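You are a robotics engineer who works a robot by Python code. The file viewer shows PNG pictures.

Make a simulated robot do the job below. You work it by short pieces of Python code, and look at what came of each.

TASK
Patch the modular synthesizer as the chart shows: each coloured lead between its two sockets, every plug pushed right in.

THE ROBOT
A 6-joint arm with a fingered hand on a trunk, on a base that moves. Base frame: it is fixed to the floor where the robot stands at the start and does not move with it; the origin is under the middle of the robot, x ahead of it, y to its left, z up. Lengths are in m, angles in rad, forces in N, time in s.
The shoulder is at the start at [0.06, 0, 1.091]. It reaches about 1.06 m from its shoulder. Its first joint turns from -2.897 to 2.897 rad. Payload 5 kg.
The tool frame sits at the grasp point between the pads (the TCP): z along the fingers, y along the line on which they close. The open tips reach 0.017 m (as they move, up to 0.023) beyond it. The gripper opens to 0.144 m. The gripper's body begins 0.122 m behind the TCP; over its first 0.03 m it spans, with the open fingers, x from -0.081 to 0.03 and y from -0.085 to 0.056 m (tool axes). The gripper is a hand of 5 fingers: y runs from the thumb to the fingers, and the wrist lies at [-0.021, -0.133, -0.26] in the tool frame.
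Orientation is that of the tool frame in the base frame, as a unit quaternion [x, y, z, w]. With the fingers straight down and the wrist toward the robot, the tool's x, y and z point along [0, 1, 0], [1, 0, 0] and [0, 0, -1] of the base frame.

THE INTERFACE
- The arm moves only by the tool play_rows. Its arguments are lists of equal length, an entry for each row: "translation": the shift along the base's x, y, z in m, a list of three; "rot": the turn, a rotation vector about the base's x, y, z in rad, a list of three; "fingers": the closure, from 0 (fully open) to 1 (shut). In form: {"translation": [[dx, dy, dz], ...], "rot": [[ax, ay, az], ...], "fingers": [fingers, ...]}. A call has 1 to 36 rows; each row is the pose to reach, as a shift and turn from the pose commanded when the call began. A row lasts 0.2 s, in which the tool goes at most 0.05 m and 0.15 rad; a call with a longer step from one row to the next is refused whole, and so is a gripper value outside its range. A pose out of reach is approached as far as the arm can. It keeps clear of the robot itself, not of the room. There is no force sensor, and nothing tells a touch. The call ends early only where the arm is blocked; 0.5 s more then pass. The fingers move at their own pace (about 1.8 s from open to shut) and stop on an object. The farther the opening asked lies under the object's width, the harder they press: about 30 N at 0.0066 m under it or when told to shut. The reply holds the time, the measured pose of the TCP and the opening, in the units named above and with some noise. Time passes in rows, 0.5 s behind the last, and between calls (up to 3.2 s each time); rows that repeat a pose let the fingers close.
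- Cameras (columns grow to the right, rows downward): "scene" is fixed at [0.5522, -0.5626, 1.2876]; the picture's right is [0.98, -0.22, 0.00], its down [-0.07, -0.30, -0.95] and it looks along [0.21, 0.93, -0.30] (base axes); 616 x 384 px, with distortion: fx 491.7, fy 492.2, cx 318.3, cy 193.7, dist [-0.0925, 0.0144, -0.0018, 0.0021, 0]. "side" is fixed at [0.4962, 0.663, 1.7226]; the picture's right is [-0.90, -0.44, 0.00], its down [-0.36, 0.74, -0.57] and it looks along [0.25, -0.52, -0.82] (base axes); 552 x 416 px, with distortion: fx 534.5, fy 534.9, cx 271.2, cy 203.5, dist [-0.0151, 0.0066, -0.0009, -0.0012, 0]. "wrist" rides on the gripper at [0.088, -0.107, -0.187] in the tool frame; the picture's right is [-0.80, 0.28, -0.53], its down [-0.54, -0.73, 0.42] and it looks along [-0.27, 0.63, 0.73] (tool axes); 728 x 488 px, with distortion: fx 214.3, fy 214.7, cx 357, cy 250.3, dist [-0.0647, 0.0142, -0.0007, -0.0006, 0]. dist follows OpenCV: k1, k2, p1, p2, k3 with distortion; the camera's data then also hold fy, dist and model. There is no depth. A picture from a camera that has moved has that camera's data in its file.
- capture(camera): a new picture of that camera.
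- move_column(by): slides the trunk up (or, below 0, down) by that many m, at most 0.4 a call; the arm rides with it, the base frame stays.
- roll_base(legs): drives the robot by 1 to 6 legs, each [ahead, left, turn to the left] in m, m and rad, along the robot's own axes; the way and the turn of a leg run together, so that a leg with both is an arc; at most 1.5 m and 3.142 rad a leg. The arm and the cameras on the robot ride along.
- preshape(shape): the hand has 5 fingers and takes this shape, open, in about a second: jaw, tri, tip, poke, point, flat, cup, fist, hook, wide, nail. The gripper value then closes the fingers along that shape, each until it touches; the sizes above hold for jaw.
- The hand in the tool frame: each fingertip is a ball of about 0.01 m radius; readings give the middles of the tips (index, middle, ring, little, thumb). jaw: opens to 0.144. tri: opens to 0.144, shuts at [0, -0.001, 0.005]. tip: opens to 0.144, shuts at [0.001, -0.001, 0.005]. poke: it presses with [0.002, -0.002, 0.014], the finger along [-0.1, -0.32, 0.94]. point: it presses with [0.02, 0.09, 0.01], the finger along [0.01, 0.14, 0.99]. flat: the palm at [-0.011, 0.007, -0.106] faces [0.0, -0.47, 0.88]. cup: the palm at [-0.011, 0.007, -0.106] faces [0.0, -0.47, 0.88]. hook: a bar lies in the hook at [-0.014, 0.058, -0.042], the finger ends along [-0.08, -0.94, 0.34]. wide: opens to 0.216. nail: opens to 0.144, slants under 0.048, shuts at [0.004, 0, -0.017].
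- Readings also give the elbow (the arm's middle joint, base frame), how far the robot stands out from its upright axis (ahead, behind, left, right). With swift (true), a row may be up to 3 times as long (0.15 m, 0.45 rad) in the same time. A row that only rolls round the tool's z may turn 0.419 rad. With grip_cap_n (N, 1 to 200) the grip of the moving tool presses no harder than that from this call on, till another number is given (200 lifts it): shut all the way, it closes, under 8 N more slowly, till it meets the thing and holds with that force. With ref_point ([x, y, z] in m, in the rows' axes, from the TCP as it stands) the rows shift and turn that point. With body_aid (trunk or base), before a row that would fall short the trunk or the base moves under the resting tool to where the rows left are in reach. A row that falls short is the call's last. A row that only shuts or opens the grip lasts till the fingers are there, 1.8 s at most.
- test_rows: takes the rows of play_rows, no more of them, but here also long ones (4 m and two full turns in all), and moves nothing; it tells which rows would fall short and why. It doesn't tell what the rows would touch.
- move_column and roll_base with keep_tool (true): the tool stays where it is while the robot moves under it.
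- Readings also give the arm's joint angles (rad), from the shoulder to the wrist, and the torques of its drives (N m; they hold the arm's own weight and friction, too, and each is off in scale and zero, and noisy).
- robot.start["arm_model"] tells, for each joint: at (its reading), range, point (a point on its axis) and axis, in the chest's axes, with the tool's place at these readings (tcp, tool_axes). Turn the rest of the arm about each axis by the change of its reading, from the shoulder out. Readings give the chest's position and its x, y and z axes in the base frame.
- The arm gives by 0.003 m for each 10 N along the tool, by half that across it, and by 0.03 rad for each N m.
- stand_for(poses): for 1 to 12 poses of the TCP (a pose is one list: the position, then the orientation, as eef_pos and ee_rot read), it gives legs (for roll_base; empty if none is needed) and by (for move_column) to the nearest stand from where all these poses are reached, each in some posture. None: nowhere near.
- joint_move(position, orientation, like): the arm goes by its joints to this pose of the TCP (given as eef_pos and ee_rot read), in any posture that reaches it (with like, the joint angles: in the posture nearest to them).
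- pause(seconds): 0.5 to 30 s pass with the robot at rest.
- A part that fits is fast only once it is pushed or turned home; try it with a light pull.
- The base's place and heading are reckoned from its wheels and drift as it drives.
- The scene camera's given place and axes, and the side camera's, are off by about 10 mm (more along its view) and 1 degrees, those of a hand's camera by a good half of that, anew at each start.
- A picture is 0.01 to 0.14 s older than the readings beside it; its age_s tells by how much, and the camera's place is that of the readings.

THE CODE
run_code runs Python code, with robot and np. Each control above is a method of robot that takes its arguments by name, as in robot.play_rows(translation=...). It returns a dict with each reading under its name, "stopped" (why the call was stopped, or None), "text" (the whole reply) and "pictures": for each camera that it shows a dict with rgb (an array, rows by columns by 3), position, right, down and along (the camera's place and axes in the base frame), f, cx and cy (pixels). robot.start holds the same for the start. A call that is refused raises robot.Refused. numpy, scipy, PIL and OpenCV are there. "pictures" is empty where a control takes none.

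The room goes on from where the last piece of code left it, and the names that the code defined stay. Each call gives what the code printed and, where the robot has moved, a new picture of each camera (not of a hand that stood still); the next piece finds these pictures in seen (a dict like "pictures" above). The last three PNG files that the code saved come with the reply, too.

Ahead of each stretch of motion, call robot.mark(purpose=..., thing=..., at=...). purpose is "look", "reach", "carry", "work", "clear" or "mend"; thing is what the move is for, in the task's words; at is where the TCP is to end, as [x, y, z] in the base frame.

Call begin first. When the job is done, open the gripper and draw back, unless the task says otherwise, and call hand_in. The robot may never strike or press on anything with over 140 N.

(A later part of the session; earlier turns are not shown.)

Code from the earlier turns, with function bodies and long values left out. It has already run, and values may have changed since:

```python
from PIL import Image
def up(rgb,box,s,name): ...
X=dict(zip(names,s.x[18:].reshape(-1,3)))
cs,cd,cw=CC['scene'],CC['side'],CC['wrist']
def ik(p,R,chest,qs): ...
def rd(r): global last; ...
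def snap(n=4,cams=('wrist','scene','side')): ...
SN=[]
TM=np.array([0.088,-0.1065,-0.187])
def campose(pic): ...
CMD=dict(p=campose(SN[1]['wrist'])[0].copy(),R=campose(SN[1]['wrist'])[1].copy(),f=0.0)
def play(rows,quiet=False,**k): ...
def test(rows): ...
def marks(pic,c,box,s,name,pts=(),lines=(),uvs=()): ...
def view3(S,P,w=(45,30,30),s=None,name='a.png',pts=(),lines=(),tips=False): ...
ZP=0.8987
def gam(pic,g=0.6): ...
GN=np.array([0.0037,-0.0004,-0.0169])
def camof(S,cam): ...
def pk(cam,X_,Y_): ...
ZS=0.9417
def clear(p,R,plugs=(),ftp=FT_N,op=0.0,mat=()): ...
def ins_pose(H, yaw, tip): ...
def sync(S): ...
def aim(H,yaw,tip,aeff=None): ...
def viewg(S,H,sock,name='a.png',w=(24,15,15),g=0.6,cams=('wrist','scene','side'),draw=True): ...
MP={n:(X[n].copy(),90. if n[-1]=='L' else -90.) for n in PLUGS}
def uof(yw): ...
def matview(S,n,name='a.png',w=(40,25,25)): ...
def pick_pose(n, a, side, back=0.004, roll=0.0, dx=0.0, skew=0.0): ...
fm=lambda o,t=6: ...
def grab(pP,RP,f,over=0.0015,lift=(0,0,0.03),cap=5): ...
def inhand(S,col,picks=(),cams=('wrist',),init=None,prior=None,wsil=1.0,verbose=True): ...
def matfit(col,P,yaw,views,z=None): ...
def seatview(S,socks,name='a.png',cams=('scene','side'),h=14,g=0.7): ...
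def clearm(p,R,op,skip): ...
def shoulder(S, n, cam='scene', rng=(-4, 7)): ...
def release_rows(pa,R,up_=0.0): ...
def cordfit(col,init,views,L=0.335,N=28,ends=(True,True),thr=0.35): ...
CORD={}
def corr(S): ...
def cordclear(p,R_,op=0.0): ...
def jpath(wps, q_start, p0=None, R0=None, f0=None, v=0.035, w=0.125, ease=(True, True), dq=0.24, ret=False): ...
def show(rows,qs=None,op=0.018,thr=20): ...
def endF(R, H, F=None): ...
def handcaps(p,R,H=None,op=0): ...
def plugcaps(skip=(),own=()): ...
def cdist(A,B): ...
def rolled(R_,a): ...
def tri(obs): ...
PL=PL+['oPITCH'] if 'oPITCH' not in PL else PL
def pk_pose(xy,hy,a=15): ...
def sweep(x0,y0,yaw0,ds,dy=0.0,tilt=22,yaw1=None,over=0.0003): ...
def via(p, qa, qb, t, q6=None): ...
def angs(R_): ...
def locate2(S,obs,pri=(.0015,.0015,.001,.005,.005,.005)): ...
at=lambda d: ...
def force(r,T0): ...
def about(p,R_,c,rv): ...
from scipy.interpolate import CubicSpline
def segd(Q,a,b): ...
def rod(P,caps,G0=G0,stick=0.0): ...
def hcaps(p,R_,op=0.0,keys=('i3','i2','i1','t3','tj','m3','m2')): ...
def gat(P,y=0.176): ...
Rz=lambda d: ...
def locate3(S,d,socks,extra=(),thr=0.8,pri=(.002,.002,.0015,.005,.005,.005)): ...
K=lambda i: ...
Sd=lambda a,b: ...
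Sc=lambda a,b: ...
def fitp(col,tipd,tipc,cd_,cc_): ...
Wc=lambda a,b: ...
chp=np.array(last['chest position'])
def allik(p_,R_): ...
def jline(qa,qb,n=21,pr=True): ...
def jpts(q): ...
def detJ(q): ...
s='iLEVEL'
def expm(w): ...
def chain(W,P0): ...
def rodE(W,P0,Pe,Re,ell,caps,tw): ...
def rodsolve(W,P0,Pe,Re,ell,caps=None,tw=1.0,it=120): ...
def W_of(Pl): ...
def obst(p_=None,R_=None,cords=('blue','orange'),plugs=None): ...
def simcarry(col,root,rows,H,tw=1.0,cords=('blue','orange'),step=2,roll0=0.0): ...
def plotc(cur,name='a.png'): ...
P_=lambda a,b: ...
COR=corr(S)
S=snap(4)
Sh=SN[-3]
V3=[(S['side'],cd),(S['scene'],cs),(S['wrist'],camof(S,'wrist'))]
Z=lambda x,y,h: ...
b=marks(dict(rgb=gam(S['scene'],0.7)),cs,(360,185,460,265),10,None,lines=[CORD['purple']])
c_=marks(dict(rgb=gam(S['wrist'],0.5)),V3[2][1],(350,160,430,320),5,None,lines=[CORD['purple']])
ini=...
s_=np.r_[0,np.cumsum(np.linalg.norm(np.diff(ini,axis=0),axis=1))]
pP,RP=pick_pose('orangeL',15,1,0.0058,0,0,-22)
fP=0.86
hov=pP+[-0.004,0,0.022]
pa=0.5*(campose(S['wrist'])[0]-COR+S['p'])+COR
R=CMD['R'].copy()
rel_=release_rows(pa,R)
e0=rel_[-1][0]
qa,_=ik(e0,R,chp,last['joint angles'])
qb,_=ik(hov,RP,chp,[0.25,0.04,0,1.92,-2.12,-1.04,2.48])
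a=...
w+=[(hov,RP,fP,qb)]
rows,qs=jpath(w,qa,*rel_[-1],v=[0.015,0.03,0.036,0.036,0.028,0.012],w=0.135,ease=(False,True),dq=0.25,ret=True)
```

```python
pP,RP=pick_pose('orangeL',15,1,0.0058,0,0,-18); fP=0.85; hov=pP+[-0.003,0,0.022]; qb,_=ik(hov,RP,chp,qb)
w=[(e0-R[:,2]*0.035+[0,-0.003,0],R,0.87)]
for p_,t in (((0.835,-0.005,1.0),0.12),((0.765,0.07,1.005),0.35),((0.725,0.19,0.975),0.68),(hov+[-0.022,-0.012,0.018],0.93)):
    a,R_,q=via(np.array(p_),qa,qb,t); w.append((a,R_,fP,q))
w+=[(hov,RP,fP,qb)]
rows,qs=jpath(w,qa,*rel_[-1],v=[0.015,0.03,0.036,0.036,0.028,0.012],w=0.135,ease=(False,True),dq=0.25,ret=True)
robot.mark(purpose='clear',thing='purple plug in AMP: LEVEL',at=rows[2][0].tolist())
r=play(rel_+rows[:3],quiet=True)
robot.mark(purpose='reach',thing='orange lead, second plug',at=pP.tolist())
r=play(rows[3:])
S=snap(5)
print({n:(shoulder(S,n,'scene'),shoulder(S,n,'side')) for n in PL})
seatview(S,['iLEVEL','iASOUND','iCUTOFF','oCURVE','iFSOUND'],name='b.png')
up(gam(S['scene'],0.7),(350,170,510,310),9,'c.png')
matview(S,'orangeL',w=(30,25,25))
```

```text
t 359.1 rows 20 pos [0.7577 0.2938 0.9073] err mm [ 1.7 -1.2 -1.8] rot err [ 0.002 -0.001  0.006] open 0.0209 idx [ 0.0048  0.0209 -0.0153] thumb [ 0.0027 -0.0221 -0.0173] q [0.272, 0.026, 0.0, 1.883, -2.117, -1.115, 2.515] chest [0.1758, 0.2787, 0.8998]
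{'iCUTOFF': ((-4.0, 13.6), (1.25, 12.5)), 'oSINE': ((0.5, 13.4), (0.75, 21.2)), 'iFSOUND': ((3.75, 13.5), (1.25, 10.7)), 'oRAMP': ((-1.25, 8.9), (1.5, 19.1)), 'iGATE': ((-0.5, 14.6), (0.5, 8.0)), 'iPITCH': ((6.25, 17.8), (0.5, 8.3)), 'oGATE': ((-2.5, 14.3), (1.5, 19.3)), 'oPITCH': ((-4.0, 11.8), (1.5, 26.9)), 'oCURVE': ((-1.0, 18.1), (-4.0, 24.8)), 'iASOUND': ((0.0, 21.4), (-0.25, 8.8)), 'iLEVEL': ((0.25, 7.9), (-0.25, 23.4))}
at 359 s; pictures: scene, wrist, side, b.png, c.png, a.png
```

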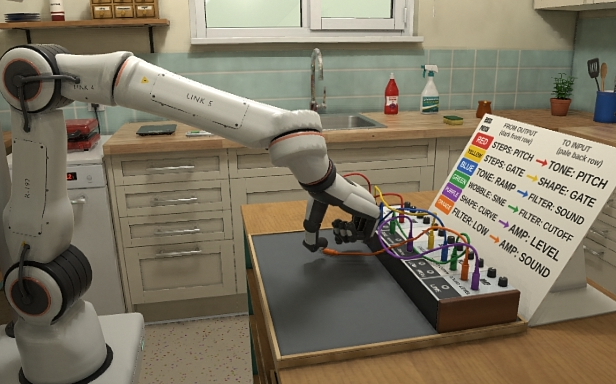

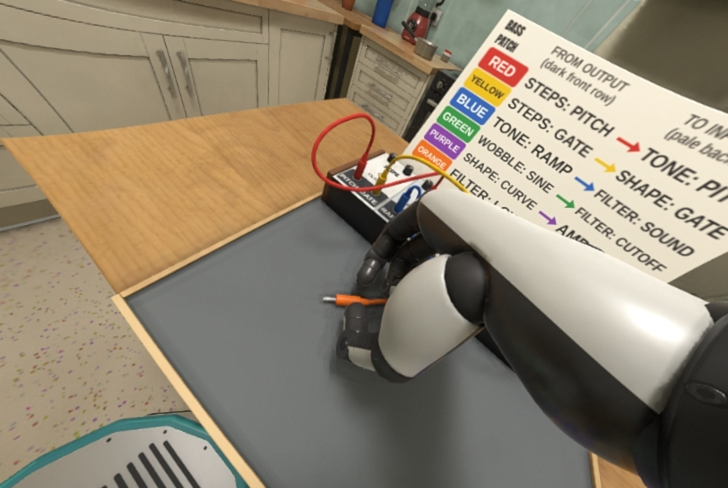

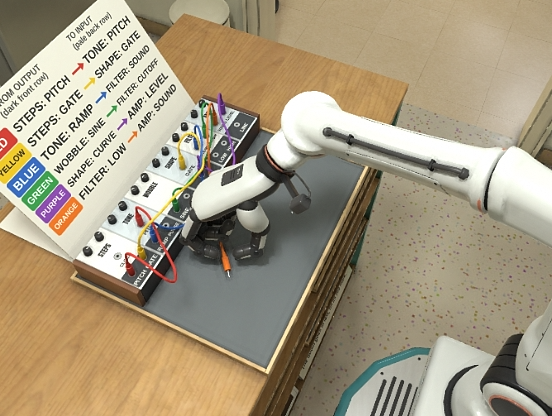

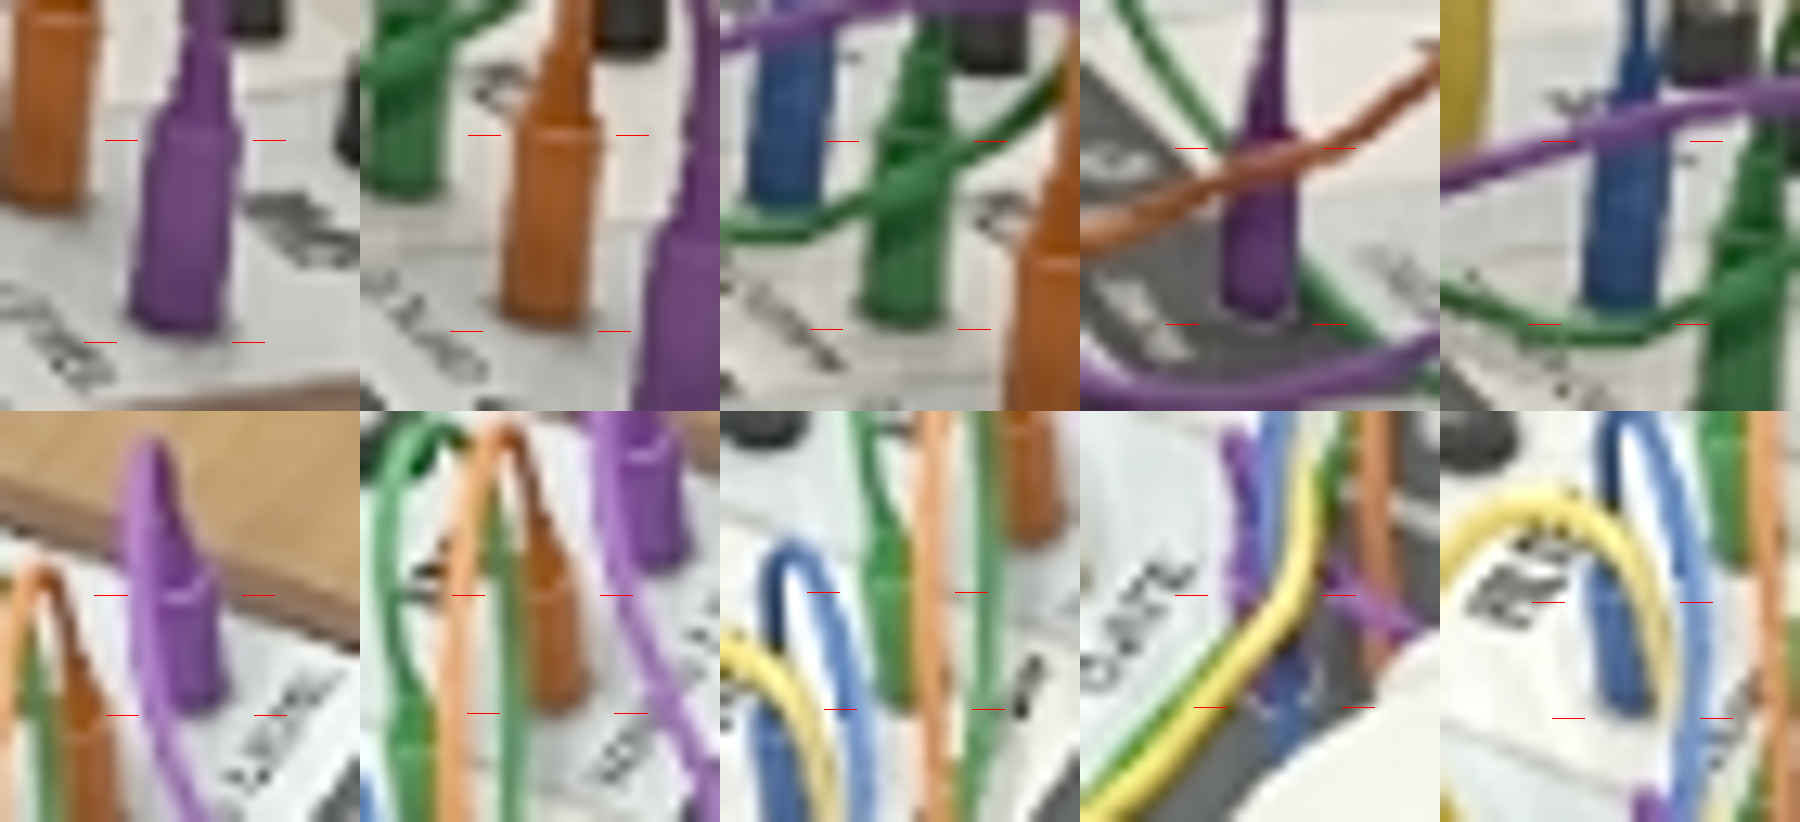

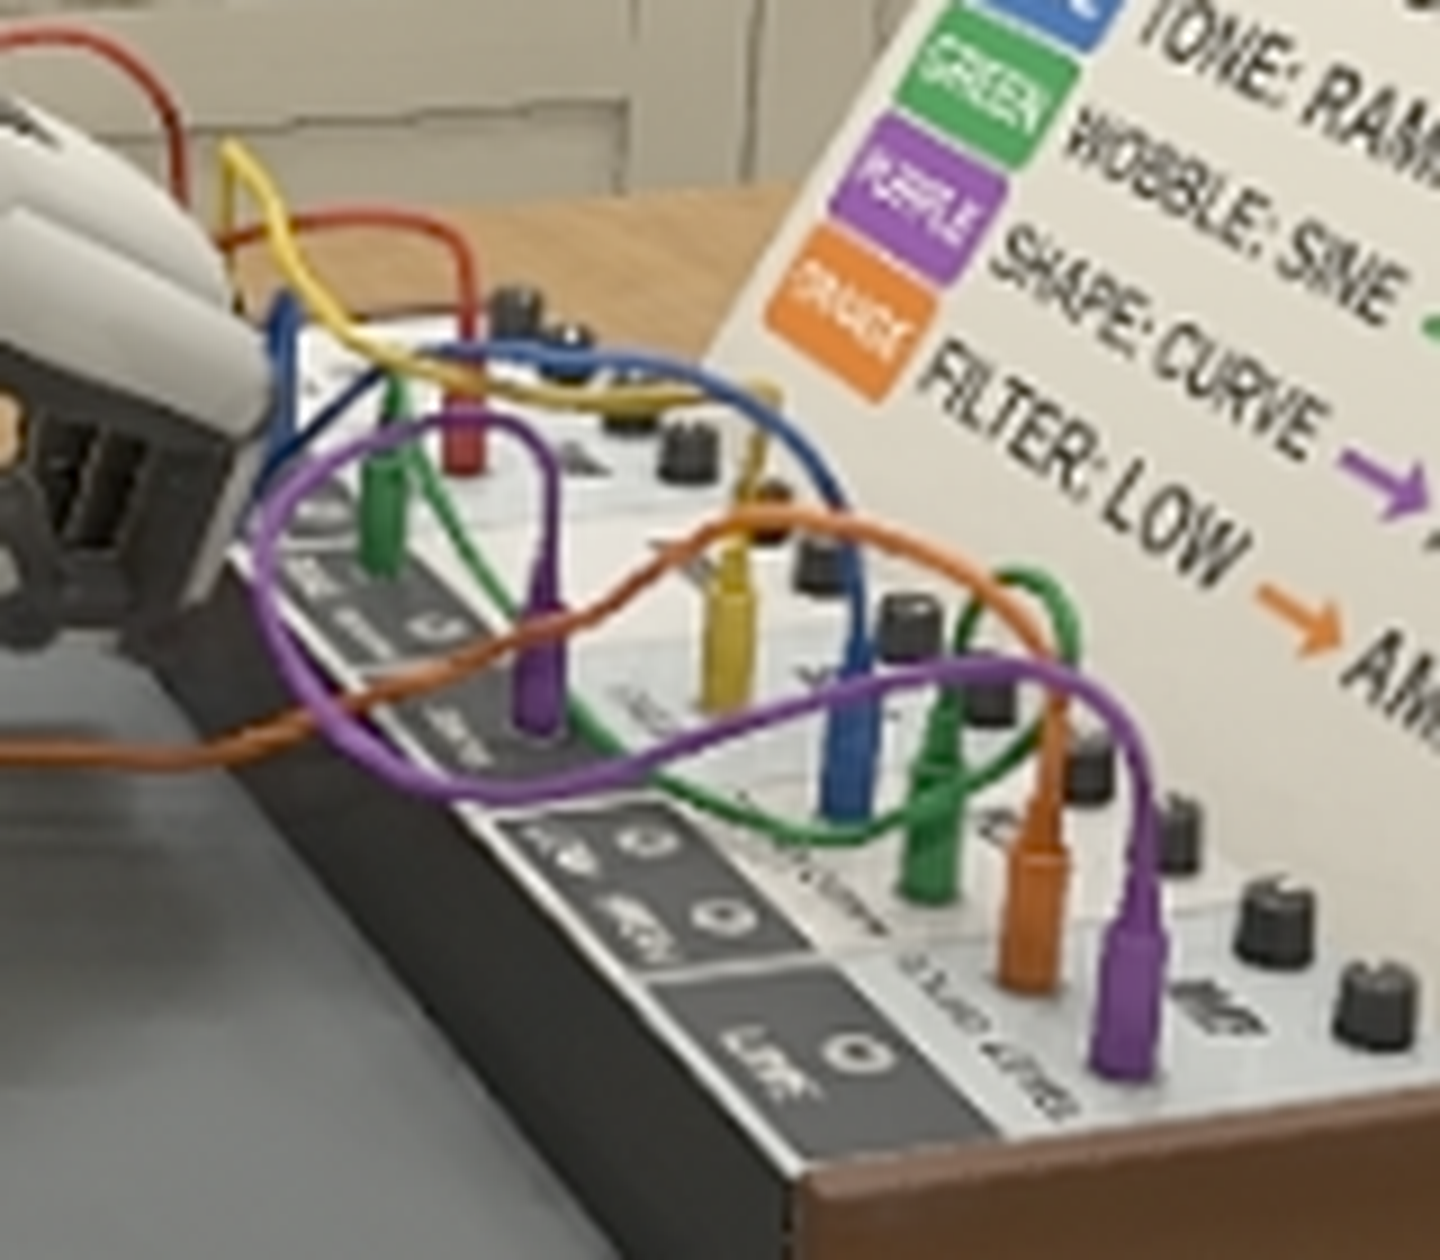

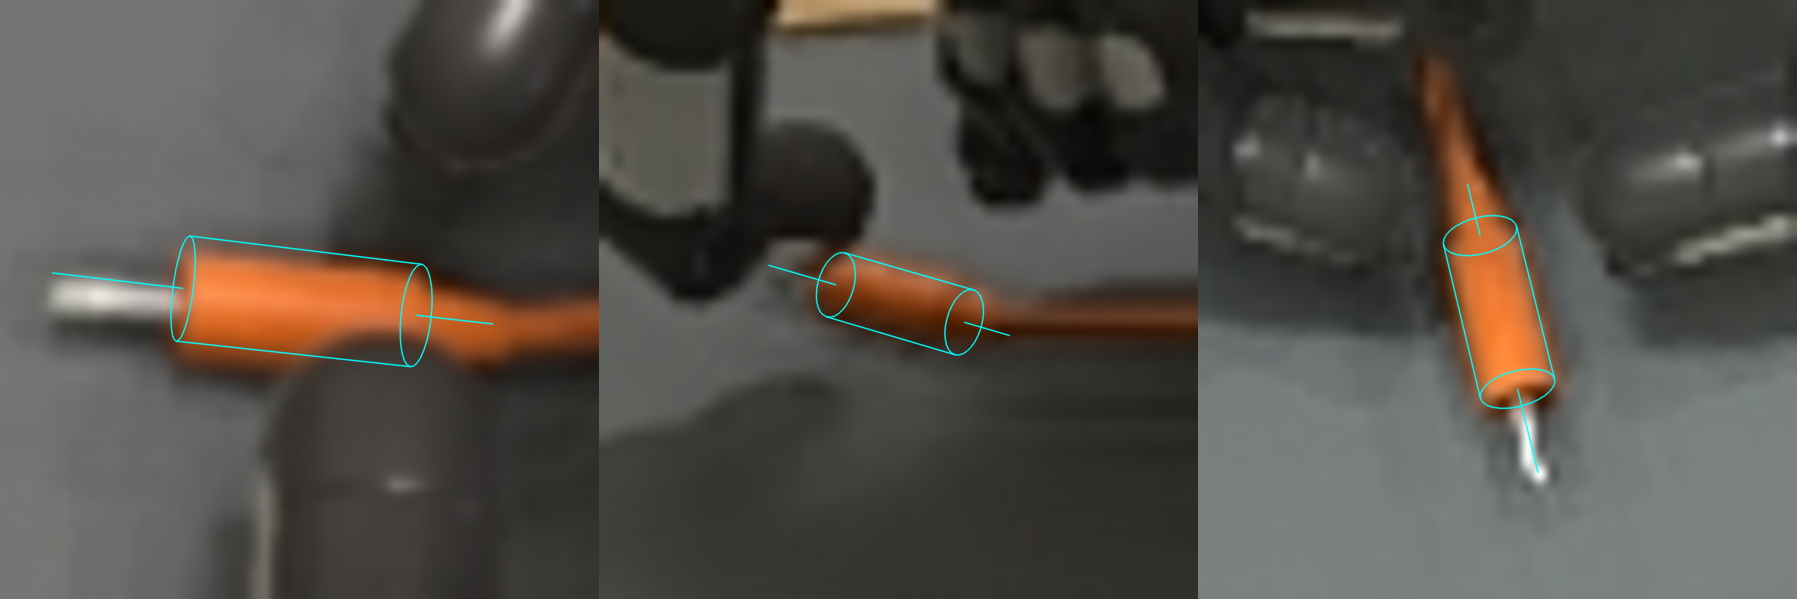

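```python
Sp=SN[-2]
CORD['purple']=cordfit('purple',ini,[(Sp['side'],cd),(S['scene'],cs)],L=0.33); print(((CORD['purple']-[0,0,ZS])*1e3).round(0).astype(int).tolist())
a=marks(dict(rgb=gam(Sp['side'],0.8)),cd,(160,70,280,230),5,None,lines=[CORD['purple']]); b=marks(dict(rgb=gam(S['scene'],0.7)),cs,(360,200,490,300),8,None,lines=[CORD['purple']])
Image.fromarray(np.concatenate([a,b],1)).save('a.png')
o=matfit('orange',*MP['orangeL'],[(S['scene'],cs),(S['side'],cd)]); print(o); MP['orangeL']=(o[0],o[1]); Pp,yp=MP['orangeL']
ob=[(Pp+uof(yp)*.027,pk('wrist',48,297),0.5,'pt'),(Pp+uof(yp)*.013,pk('wrist',176,303),0.4,'ps'),(Pp-uof(yp)*.022,pk('wrist',505,335),0.8,'pr')]
locate2(S,ob,pri=(.002,.002,.0012,.004,.004,.004)); p,R_=campose(S['wrist']); print((p-CMD['p'])*1e3)
view3(S,p+R_@GN,w=(30,25,25),tips=True,name='b.png')
```

```text
purple len 0.321
[[871, 176, 35], [872, 177, 47], [869, 181, 57], [861, 188, 61], [850, 193, 61], [839, 196, 57], [829, 194, 51], [820, 189, 45], [815, 182, 38], [812, 172, 32], [813, 162, 26], [816, 151, 21], [820, 141, 17], [826, 131, 15], [833, 121, 16], [840, 112, 18], [848, 104, 23], [856, 97, 28], [864, 90, 35], [872, 84, 41], [880, 77, 47], [888, 70, 53], [895, 61, 58], [901, 51, 61], [907, 41, 61], [911, 31, 56], [913, 24, 47], [912, 20, 35]]
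(array([0.755 , 0.2991, 0.8987]), 131.775873685901, 0.13102583012465102)
locate [ 1.3  1.5  0.1  0.3  0.2 -0.4] sd [0.6 0.4 1.2 4.  4.  4. ] {'pt': [-0.1, -0.5], 'ps': [0.3, 0.2], 'pr': [-1.4, -0.0]}
[ 2.2654 -1.1199 -2.3064]
at 359 s; pictures: a.png, b.png
```

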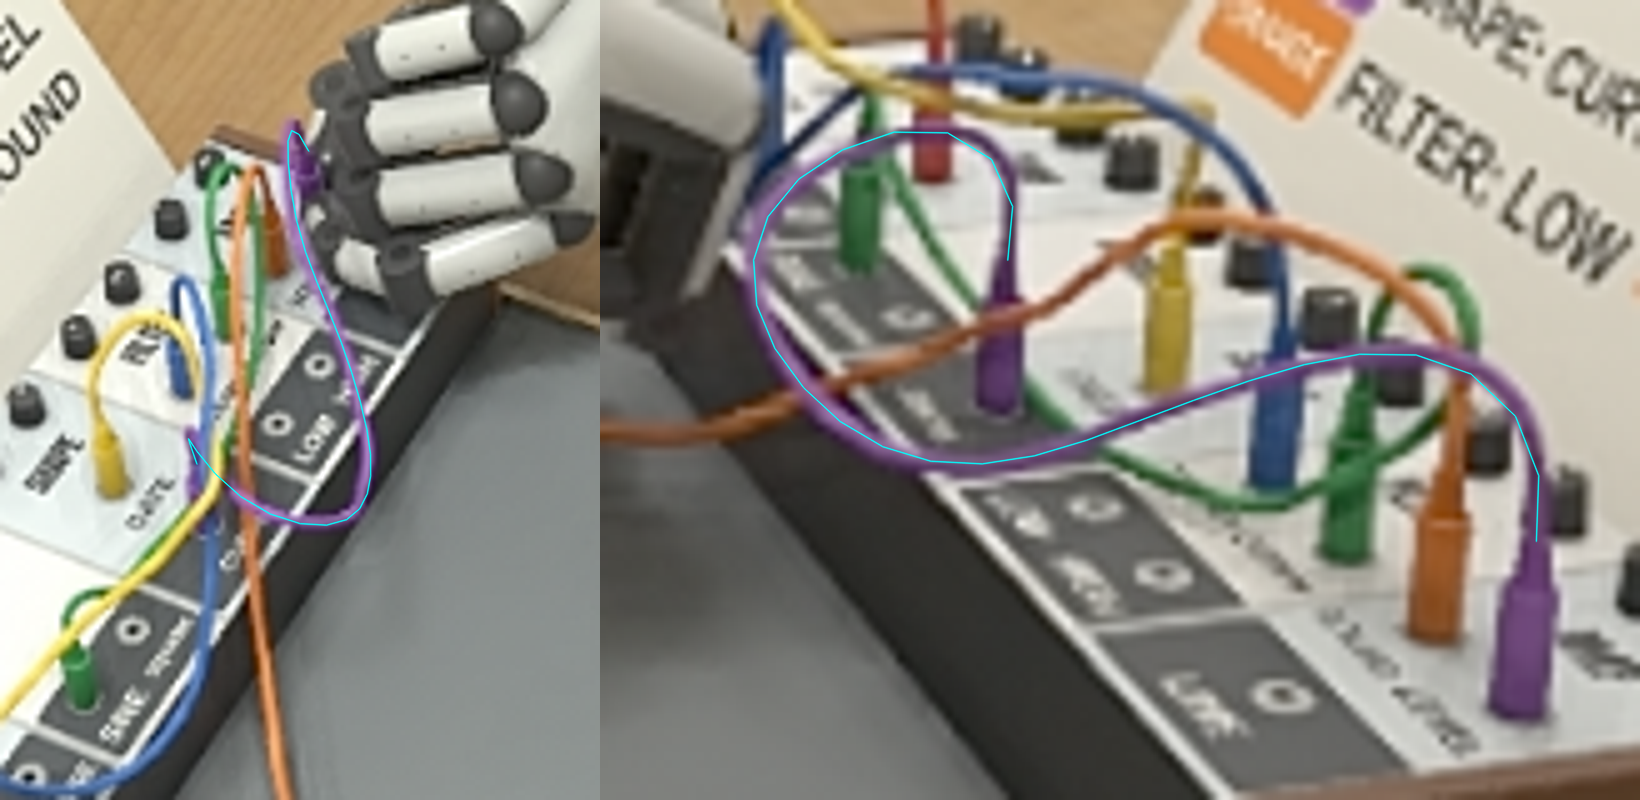

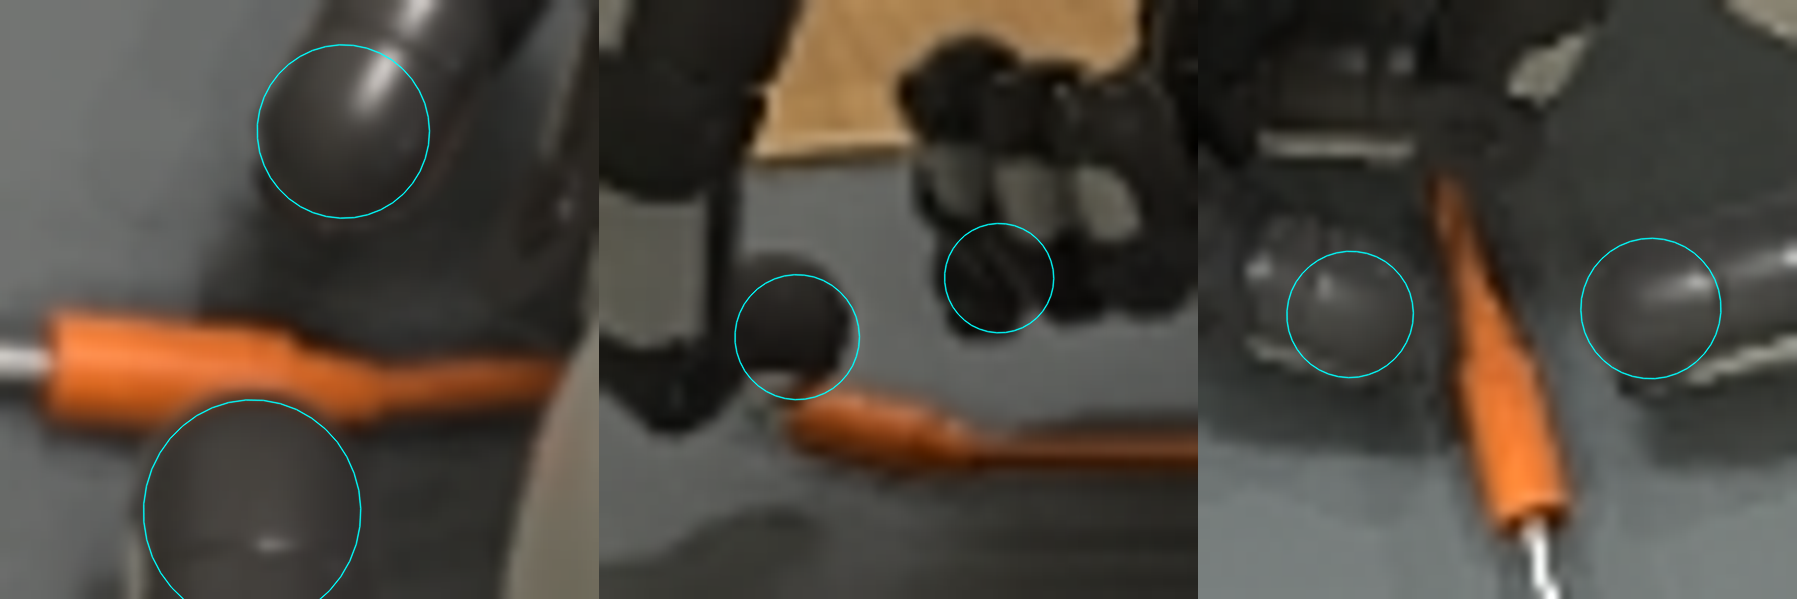

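```python
S['wrist']['position']=S['wrist']['position']+[-0.0011,0,0.0026]; COR=corr(S)
pP,RP=pick_pose('orangeL',15,1,0.0056,0,0,-19)
sync(S)
L=grab(pP,RP,fP,over=0.0011)
r=play([(CMD['p'],CMD['R'],1.0)]*2,grip_cap_n=15,quiet=True)
s='oLOW'
robot.mark(purpose='carry',thing='orange lead, second plug, to FILTER: LOW',at=(X[s]+[0,0,0.04]).tolist())
p=CMD['p'].copy()
L=[(p+np.array([-0.006*k*k,-0.006*k*k,0.032*k]),RP,1.0) for k in (0.15,0.4,0.7,1.0)]
r=play(L)
S=snap(5)
pic=S['wrist']; pic['orig']={k:np.array(pic[k]) for k in('position','right','down','along')}; pic['position']=pic['orig']['position']+COR
H=inhand(S,'orange',cams=('wrist',),init=(np.array([.007,-.0019,-.009]),np.array([.965,0.0,.26])))
viewg(S,H,s,w=(24,16,18))
```

```text
t 360.4 rows 5 pos [0.7601 0.2958 0.8867] err mm [ 1.3 -0.1  0.7] rot err [ 0.001 -0.    -0.003] open 0.0214 idx [ 0.0048  0.0209 -0.0153] thumb [ 0.0027 -0.0221 -0.0173] q [0.265, 0.045, 0.0, 1.916, -2.114, -1.058, 2.466] chest [0.1756, 0.2787, 0.8999]
 torques [0.46, -19.71, -0.68, -16.7, 1.53, 1.05, 0.01]
t 361.1 rows 1 pos [0.76   0.2957 0.8863] err mm [ 1.2 -0.2  0.3] rot err [ 0.    -0.002 -0.003] open 0.0106 idx [ 0.0051  0.0145 -0.0155] thumb [ 0.0036 -0.0171 -0.0185] q [0.265, 0.045, 0.0, 1.918, -2.114, -1.056, 2.464] chest [0.1757, 0.2787, 0.8998]
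t 363.2 rows 4 pos [0.753  0.2903 0.9169] err mm [ 0.2  0.4 -1.1] rot err [ 0.    -0.002 -0.003] open 0.0034 idx [ 0.0043  0.0098 -0.0158] thumb [ 0.0031 -0.015  -0.018 ] q [0.283, 0.009, 0.0, 1.88, -2.122, -1.134, 2.534] chest [0.1756, 0.2787, 0.8998]
centre [ 7.3 -2.6 -9.6] a 29.2 b 0.9 tip [30.8 -2.2  3.5] pick res []
at 363 s; pictures: scene, wrist, side, a.png
```

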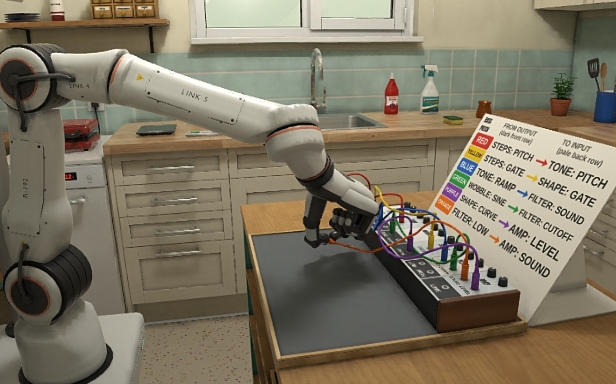

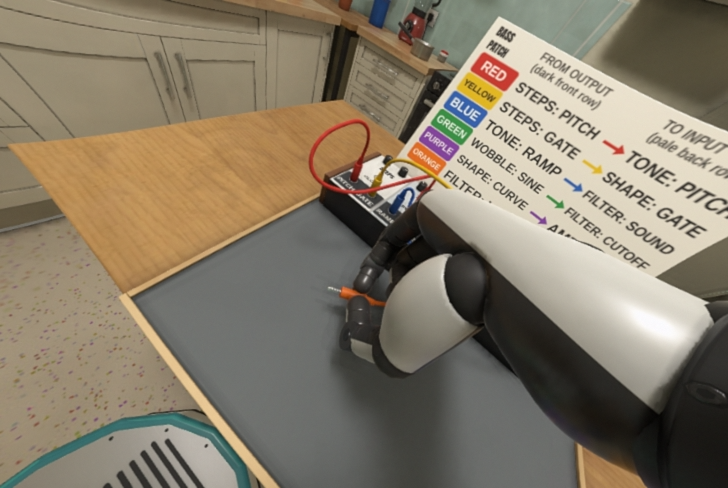

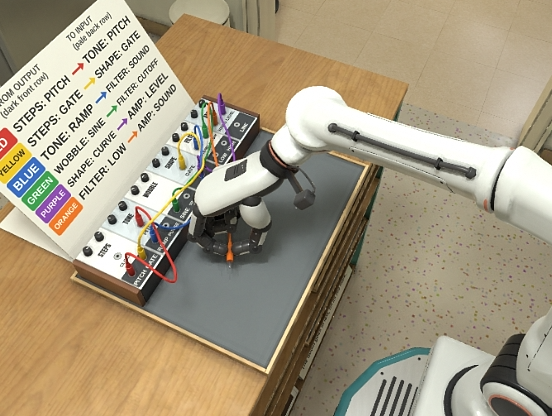

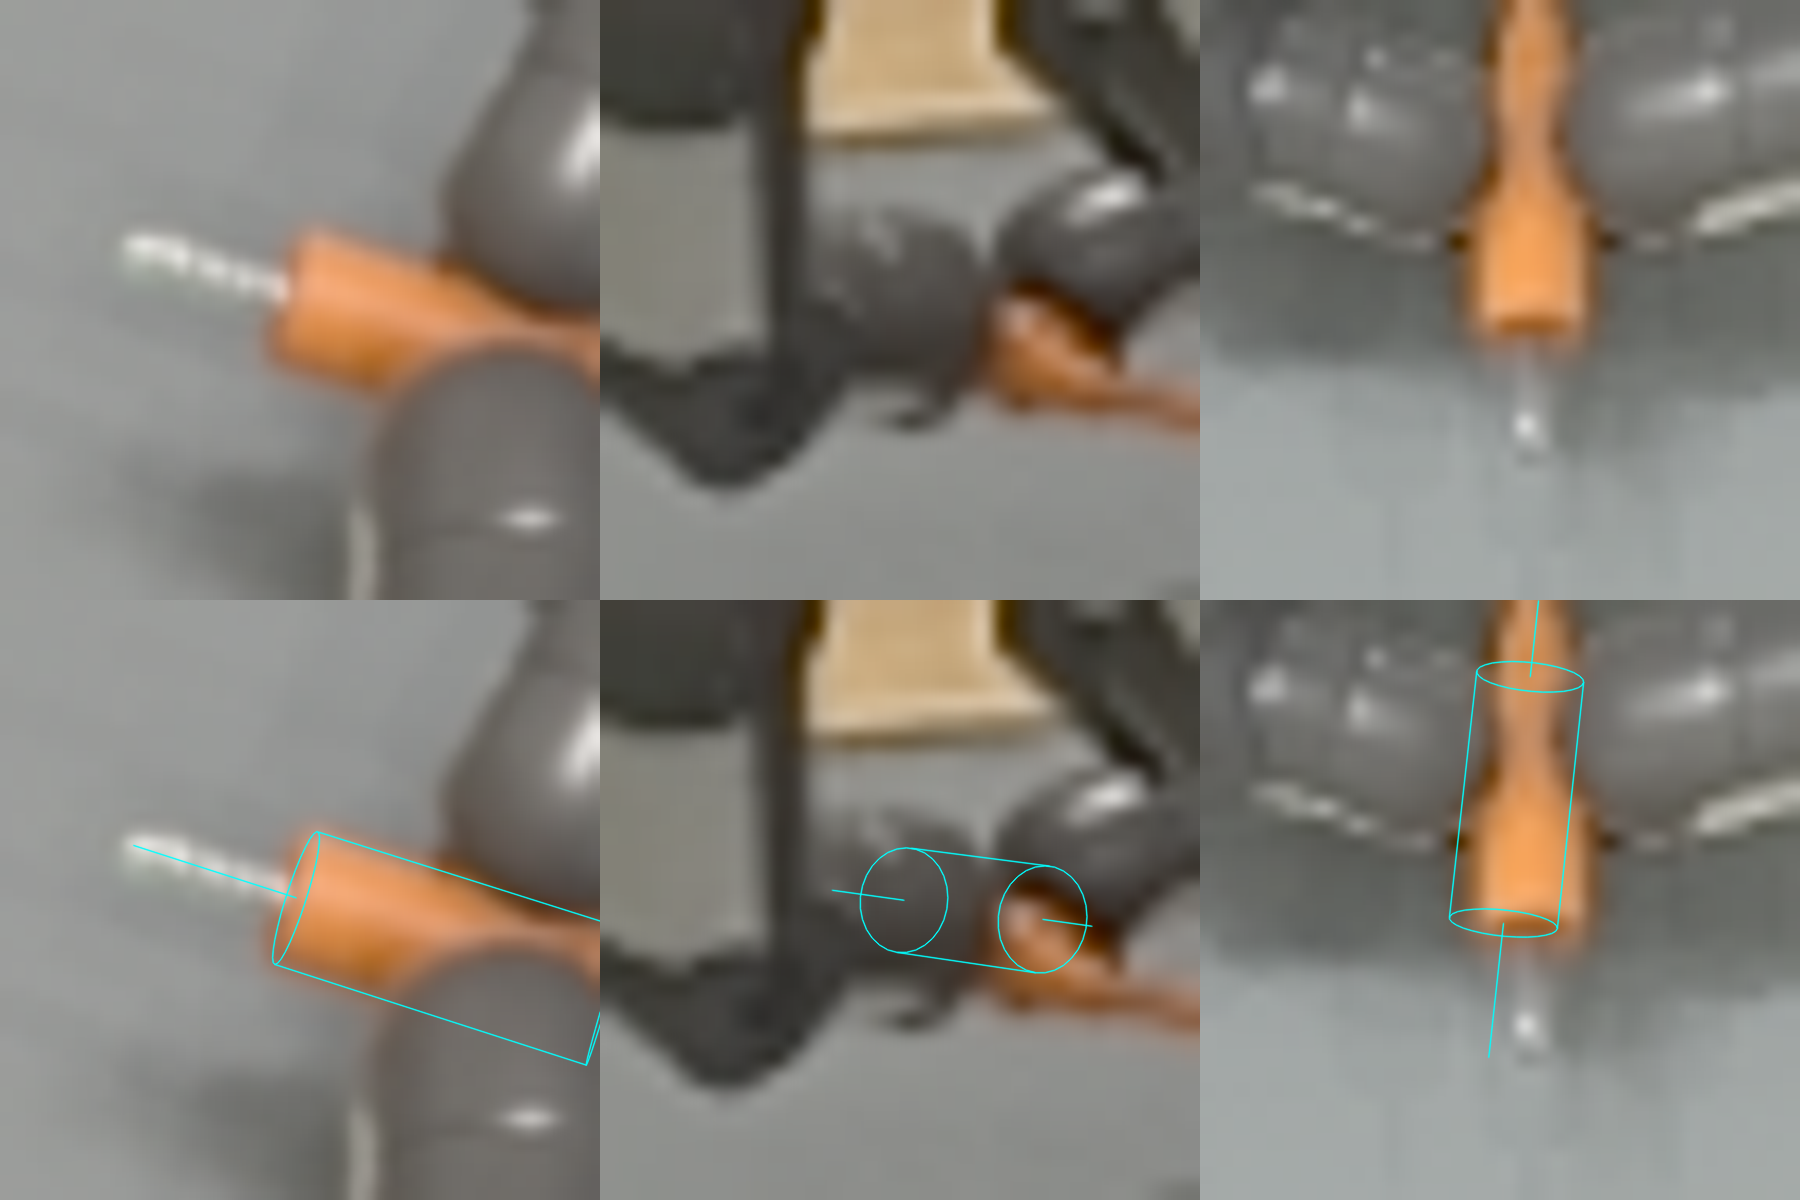

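```python
pw=[('wrist',.027,pk('wrist',120,245),0.3),('wrist',.013,pk('wrist',288,297),0.3),('side',.027,pk('side',1527,452),0.5),('side',.013,pk('side',1528,328),0.4),('side',-.013,pk('side',1529,70),0.8),('scene',-.013,pk('scene',1028,338),0.6),('scene',-.022,pk('scene',1100,382),0.8)]
H=inhand(S,'orange',picks=pw,cams=('wrist',),init=(np.array([.007,-.0019,-.009]),np.array([.965,0.0,.26])),wsil=0.5)
MP.pop('orangeL',None)
for yaw in (100,105,110):
    p_,R_=aim(H,yaw,X[s]+[0,0,-0.014],20); print(yaw,angs(R_),{k:(float(v[0]),v[1]) for k,v in clear(p_,R_,PL).items() if v[0]<25},fm(cordclear(p_,R_),15),(p_+R_@TM).round(3))
pF,RF=aim(H,106,X[s]+[-0.003,-0.001,0.010],20)
qa=np.array(last['joint angles']); qb,e=ik(pF,RF,chp,[0.65,0.48,0,1.51,-1.26,-1.88,0.39]); print(qb.round(2),e)
w=[]
for p_,t in (((0.738,0.265,0.955),0.12),((0.735,0.195,1.0),0.42),((0.765,0.135,1.012),0.72),(pF+[-0.062,-0.012,0.022],0.95)):
    a,R_,q=via(np.array(p_),qa,qb,t); w.append((a,R_,1.0,q)); print(angs(R_))
w+=[(pF+[-0.028,-0.007,0.016],RF,1.0),(pF,RF,1.0)]
rows,qs=jpath(w,qa,v=[0.022,0.026,0.026,0.022,0.014,0.009],w=0.115,ret=True)
show(rows,qs,thr=12); print([((p_+R_@(H[0]+H[1]*.027)-[0,0,ZS])*1e3).round().astype(int).tolist() for p_,R_,_ in rows]); test(rows)
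```

```text
centre [  7.9  -3.2 -10. ] a 18.4 b -4.9 tip [33.4 -5.5 -1.5] pick res [[-0.1, -0.0], [-0.0, 0.1], [-0.7, -0.5], [-0.6, -0.7], [-0.4, 1.0], [1.0, -0.2], [0.3, -1.5]]
100 yaw 100 tilt -70 roll 5 {'mat': (16.2, 'cam'), 'case': (7.8, 'tj'), 'oCURVE': (10.6, 'i2')} {'green': (11.1, 't3'), 'purple': (-9.3, 'i1'), 'orange': (-3.0, 'i2')} [ 0.699 -0.011  0.931]
105 yaw 105 tilt -70 roll 5 {'mat': (16.2, 'cam'), 'case': (7.8, 'tj'), 'oCURVE': (13.8, 'i2')} {'green': (10.3, 't3'), 'purple': (-6.7, 'i1'), 'orange': (0.1, 'i2')} [ 0.711 -0.026  0.931]
110 yaw 110 tilt -70 roll 5 {'mat': (16.2, 'cam'), 'case': (7.8, 'tj'), 'iCUTOFF': (23.7, 't3'), 'oCURVE': (17.0, 'i2')} {'green': (9.4, 't3'), 'purple': (-9.1, 'i1'), 'orange': (3.3, 'i2')} [ 0.724 -0.039  0.931]
[ 0.66  0.43  0.    1.55 -1.21 -1.86  0.47] 9.701787543424728e-11
yaw 32 tilt 8 roll 7
yaw 56 tilt -15 roll 16
yaw 81 tilt -42 roll 15
yaw 99 tilt -65 roll 8
0 [0.751 0.287 0.923] 1.0 [ 0.28 -0.    1.88 -2.11 -1.15  2.51] 0 {} {}
1 [0.745 0.28  0.937] 1.0 [ 0.31 -0.04  1.89 -2.08 -1.17  2.43] 0 {} {}
2 [0.739 0.268 0.953] 1.0 [ 0.35 -0.07  1.9  -2.02 -1.21  2.31] 0 {} {}
3 [0.736 0.252 0.963] 1.0 [ 0.4  -0.08  1.9  -1.96 -1.26  2.17] 0 {} {}
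4 [0.734 0.236 0.973] 1.0 [ 0.44 -0.09  1.89 -1.9  -1.31  2.03] 0 {} {}
5 [0.734 0.22  0.982] 1.0 [ 0.49 -0.1   1.89 -1.84 -1.36  1.9 ] 0 {} {}
6 [0.734 0.206 0.992] 1.0 [ 0.53 -0.1   1.88 -1.79 -1.4   1.78] 0 {} {}
7 [0.735 0.194 1.001] 1.0 [ 0.57 -0.1   1.88 -1.73 -1.45  1.65] 0 {} {}
8 [0.738 0.181 1.008] 1.0 [ 0.61 -0.09  1.87 -1.68 -1.49  1.53] 0 {} {}
9 [0.743 0.165 1.01 ] 1.0 [ 0.65 -0.07  1.86 -1.62 -1.54  1.39] 0 {} {}
10 [0.75  0.15  1.011] 1.0 [ 0.68 -0.03  1.85 -1.56 -1.58  1.26] 0 {} {}
11 [0.758 0.139 1.011] 1.0 [ 0.71  0.    1.84 -1.5  -1.63  1.13] 0 {} {}
12 [0.768 0.134 1.012] 1.0 [ 0.72  0.04  1.82 -1.45 -1.67  1.01] 0 {} {}
13 [0.779 0.13  1.013] 1.0 [ 0.72  0.07  1.81 -1.4  -1.71  0.9 ] 0 {} {}
14 [0.791 0.126 1.012] 1.0 [ 0.73  0.12  1.79 -1.35 -1.74  0.78] 0 {} {}
15 [0.805 0.121 1.01 ] 1.0 [ 0.73  0.17  1.76 -1.3  -1.78  0.66] 0 {} {}
16 [0.82  0.115 1.004] 1.0 [ 0.73  0.24  1.72 -1.25 -1.84  0.56] 0 {} {}
17 [0.834 0.116 1.002] 1.0 [ 0.72  0.31  1.66 -1.22 -1.88  0.53] 0 {} {}
18 [0.847 0.119 1.001] 1.0 [ 0.7   0.35  1.61 -1.2  -1.91  0.51] 0 {} {}
19 [0.856 0.123 0.995] 1.0 [ 0.69  0.38  1.58 -1.2  -1.92  0.49] 0 {} {}
20 [0.863 0.125 0.99 ] 1.0 [ 0.68  0.41  1.56 -1.2  -1.92  0.48] 0 {'purple': (8.7, 't3')} {}
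21 [0.871 0.127 0.986] 1.0 [ 0.67  0.42  1.55 -1.2  -1.9   0.47] 0 {'purple': (0.8, 't3'), 'orange': (11.3, 'i3')} {}
22 [0.877 0.128 0.983] 1.0 [ 0.66  0.43  1.54 -1.2  -1.88  0.47] 0 {'purple': (-4.6, 't3'), 'orange': (4.9, 'i3')} {}
23 [0.879 0.128 0.983] 1.0 [ 0.66  0.43  1.54 -1.21 -1.86  0.47] 0 {'purple': (-5.9, 't3'), 'orange': (2.4, 'i3')} {}
[[733, 314, -9], [725, 306, 3], [717, 293, 17], [712, 275, 24], [708, 257, 31], [706, 239, 38], [706, 223, 44], [706, 209, 51], [709, 194, 54], [715, 176, 54], [722, 159, 52], [732, 145, 49], [743, 138, 48], [756, 132, 46], [771, 125, 44], [787, 118, 40], [805, 111, 32], [821, 111, 30], [836, 113, 28], [845, 116, 22], [852, 119, 17], [859, 121, 13], [865, 121, 10], [868, 122, 10]]
every row is in reach
fingertips at the last pose, as now bent (base frame): [[0.861, 0.133, 0.984], [0.81, 0.102, 1.022], [0.811, 0.096, 1.047], [0.809, 0.093, 1.065], [0.867, 0.108, 0.984]]
at 363 s; pictures: scene, wrist, side
```

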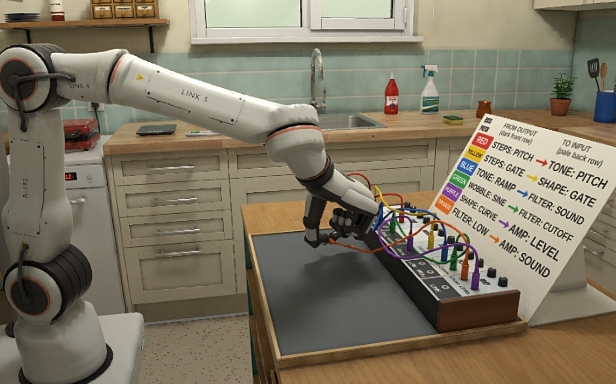

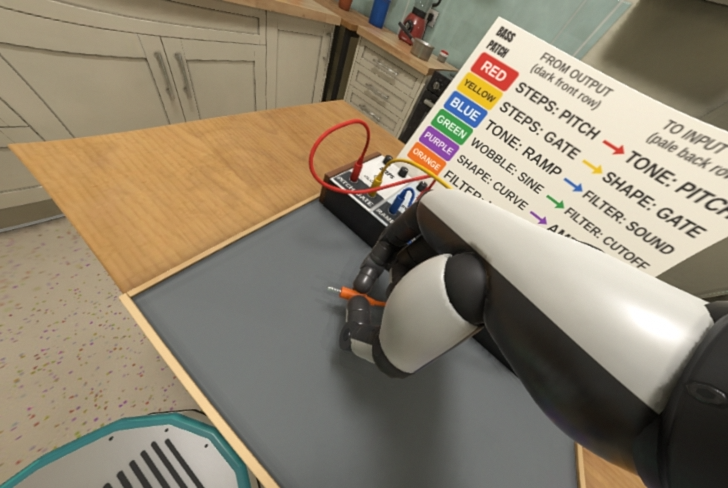

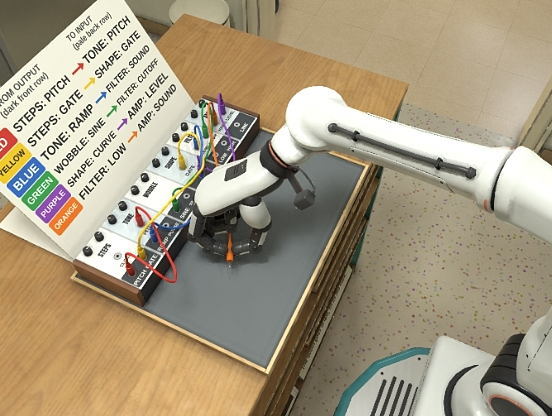

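```python
def aimb(H,yaw,tip,a,b):
    ue=np.array([np.cos(np.radians(a))*np.cos(np.radians(b)),np.sin(np.radians(b)),np.sin(np.radians(a))*np.cos(np.radians(b))]); _,R_=ins_pose((H[0],ue),yaw,tip); return np.array(tip)-R_@(H[0]+H[1]*.027),R_
pF,RF=aimb(H,106,X[s]+[-0.002,-0.001,0.010],22,-3); pS,RS=aimb(H,106,X[s]+[0,0,-0.014],22,-3); print((pS+RS@TM).round(3))
qb,e=ik(pF,RF,chp,qb); w=[]
for p_,t in (((0.738,0.265,0.955),0.12),((0.735,0.195,1.0),0.42),((0.765,0.137,1.014),0.72),(pF+[-0.06,-0.008,0.027],0.95)):
    a,R_,q=via(np.array(p_),qa,qb,t); w.append((a,R_,1.0,q))
w+=[(pF+[-0.022,-0.004,0.019],RF,1.0),(pF,RF,1.0)]
rows,qs=jpath(w,qa,v=[0.022,0.026,0.026,0.022,0.014,0.009],w=0.115,ret=True)
print([((p_+R_@(H[0]+H[1]*.027)-[0,0,ZS])*1e3).round().astype(int).tolist() for p_,R_,_ in rows[12:]])
o2=simcarry('orange','iASOUND',rows+[(pS,RS,1)],H,cords=('blue','purple'),step=1)
print(((o2[-2]-[0,0,ZS])*1e3).round(0).astype(int).tolist()); plotc(o2[::3]+o2[-2:-1])
```

```text
[ 0.714 -0.028  0.941]
[[743, 140, 50], [756, 135, 49], [771, 129, 47], [788, 123, 44], [807, 115, 38], [823, 114, 35], [837, 115, 33], [848, 118, 27], [855, 120, 20], [861, 121, 14], [867, 122, 11], [869, 122, 10]]
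twist deg 138.0
[[911, 53, 35], [910, 57, 51], [907, 69, 62], [903, 84, 67], [900, 100, 68], [898, 117, 67], [898, 133, 64], [901, 149, 63], [903, 166, 62], [903, 182, 62], [899, 198, 65], [888, 210, 69], [873, 214, 75], [859, 208, 80], [850, 194, 83], [848, 177, 83], [852, 162, 80], [858, 148, 73], [865, 137, 64], [871, 128, 51], [873, 125, 35]]
at 363 s; pictures: a.png
```

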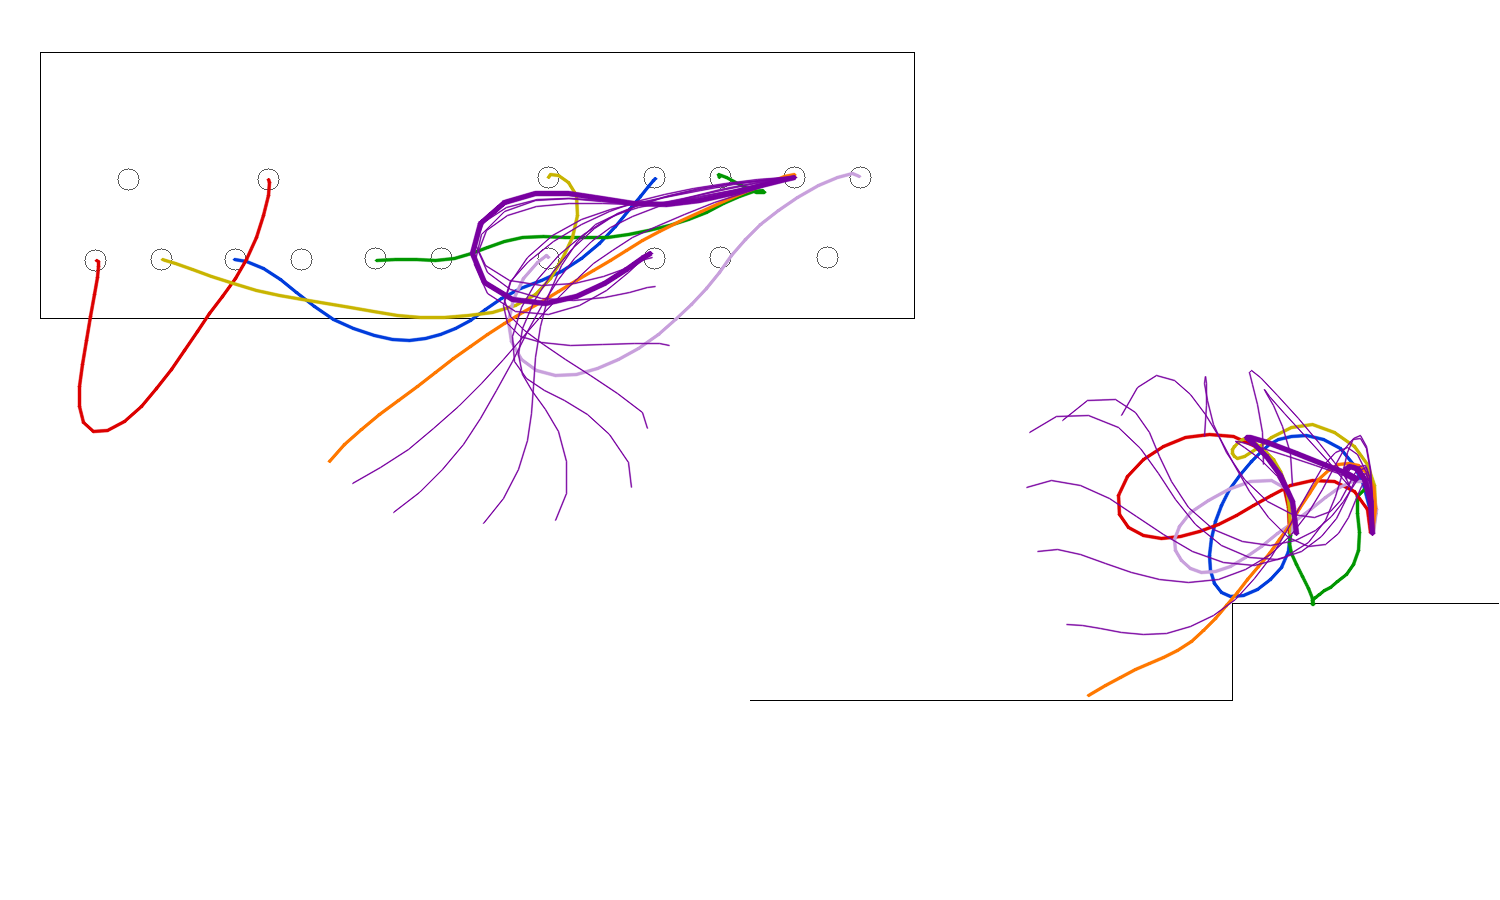

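```python
pM=pF+[-0.072,-0.006,0.03]
rows,qs=jpath(w[:3]+[(pM,RF,1.0,w[3][3])],qa,v=[0.022,0.026,0.026,0.02],w=0.115,ret=True); show(rows[-6:],qs[-6:],thr=15)
robot.mark(purpose='carry',thing='orange lead, second plug, to FILTER: LOW',at=pF.tolist())
r=play(rows)
S=snap(5)
up(gam(S['wrist'],0.6),(270,170,450,400),6,'a.png'); up(gam(S['scene'],0.7),(350,170,510,310),8,'b.png'); up(gam(S['side'],0.8),(160,70,280,230),7,'c.png')
```

```text
0 [0.777 0.132 1.017] 1.0 [ 0.72  0.07  1.79 -1.43 -1.72  0.9 ] 0 {} {}
1 [0.785 0.129 1.018] 1.0 [ 0.72  0.11  1.76 -1.38 -1.77  0.8 ] 0 {} {}
2 [0.793 0.126 1.017] 1.0 [ 0.73  0.15  1.74 -1.33 -1.83  0.71] 0 {} {}
3 [0.801 0.124 1.016] 1.0 [ 0.74  0.2   1.71 -1.29 -1.89  0.62] 0 {} {}
4 [0.807 0.123 1.013] 1.0 [ 0.74  0.24  1.69 -1.25 -1.94  0.55] 0 {} {}
5 [0.809 0.123 1.012] 1.0 [ 0.74  0.26  1.68 -1.24 -1.96  0.53] 0 {} {}
t 367.7 rows 20 pos [0.8091 0.1225 1.0113] err mm [-0.1 -0.6 -1. ] rot err [ 0.002  0.004 -0.001] open 0.0027 idx [ 0.0043  0.0098 -0.0158] thumb [ 0.0031 -0.015  -0.018 ] q [0.745, 0.257, 0.0, 1.681, -1.236, -1.958, 0.532] chest [0.1757, 0.2782, 0.8998]
at 368 s; pictures: scene, wrist, side, a.png, b.png, c.png
```

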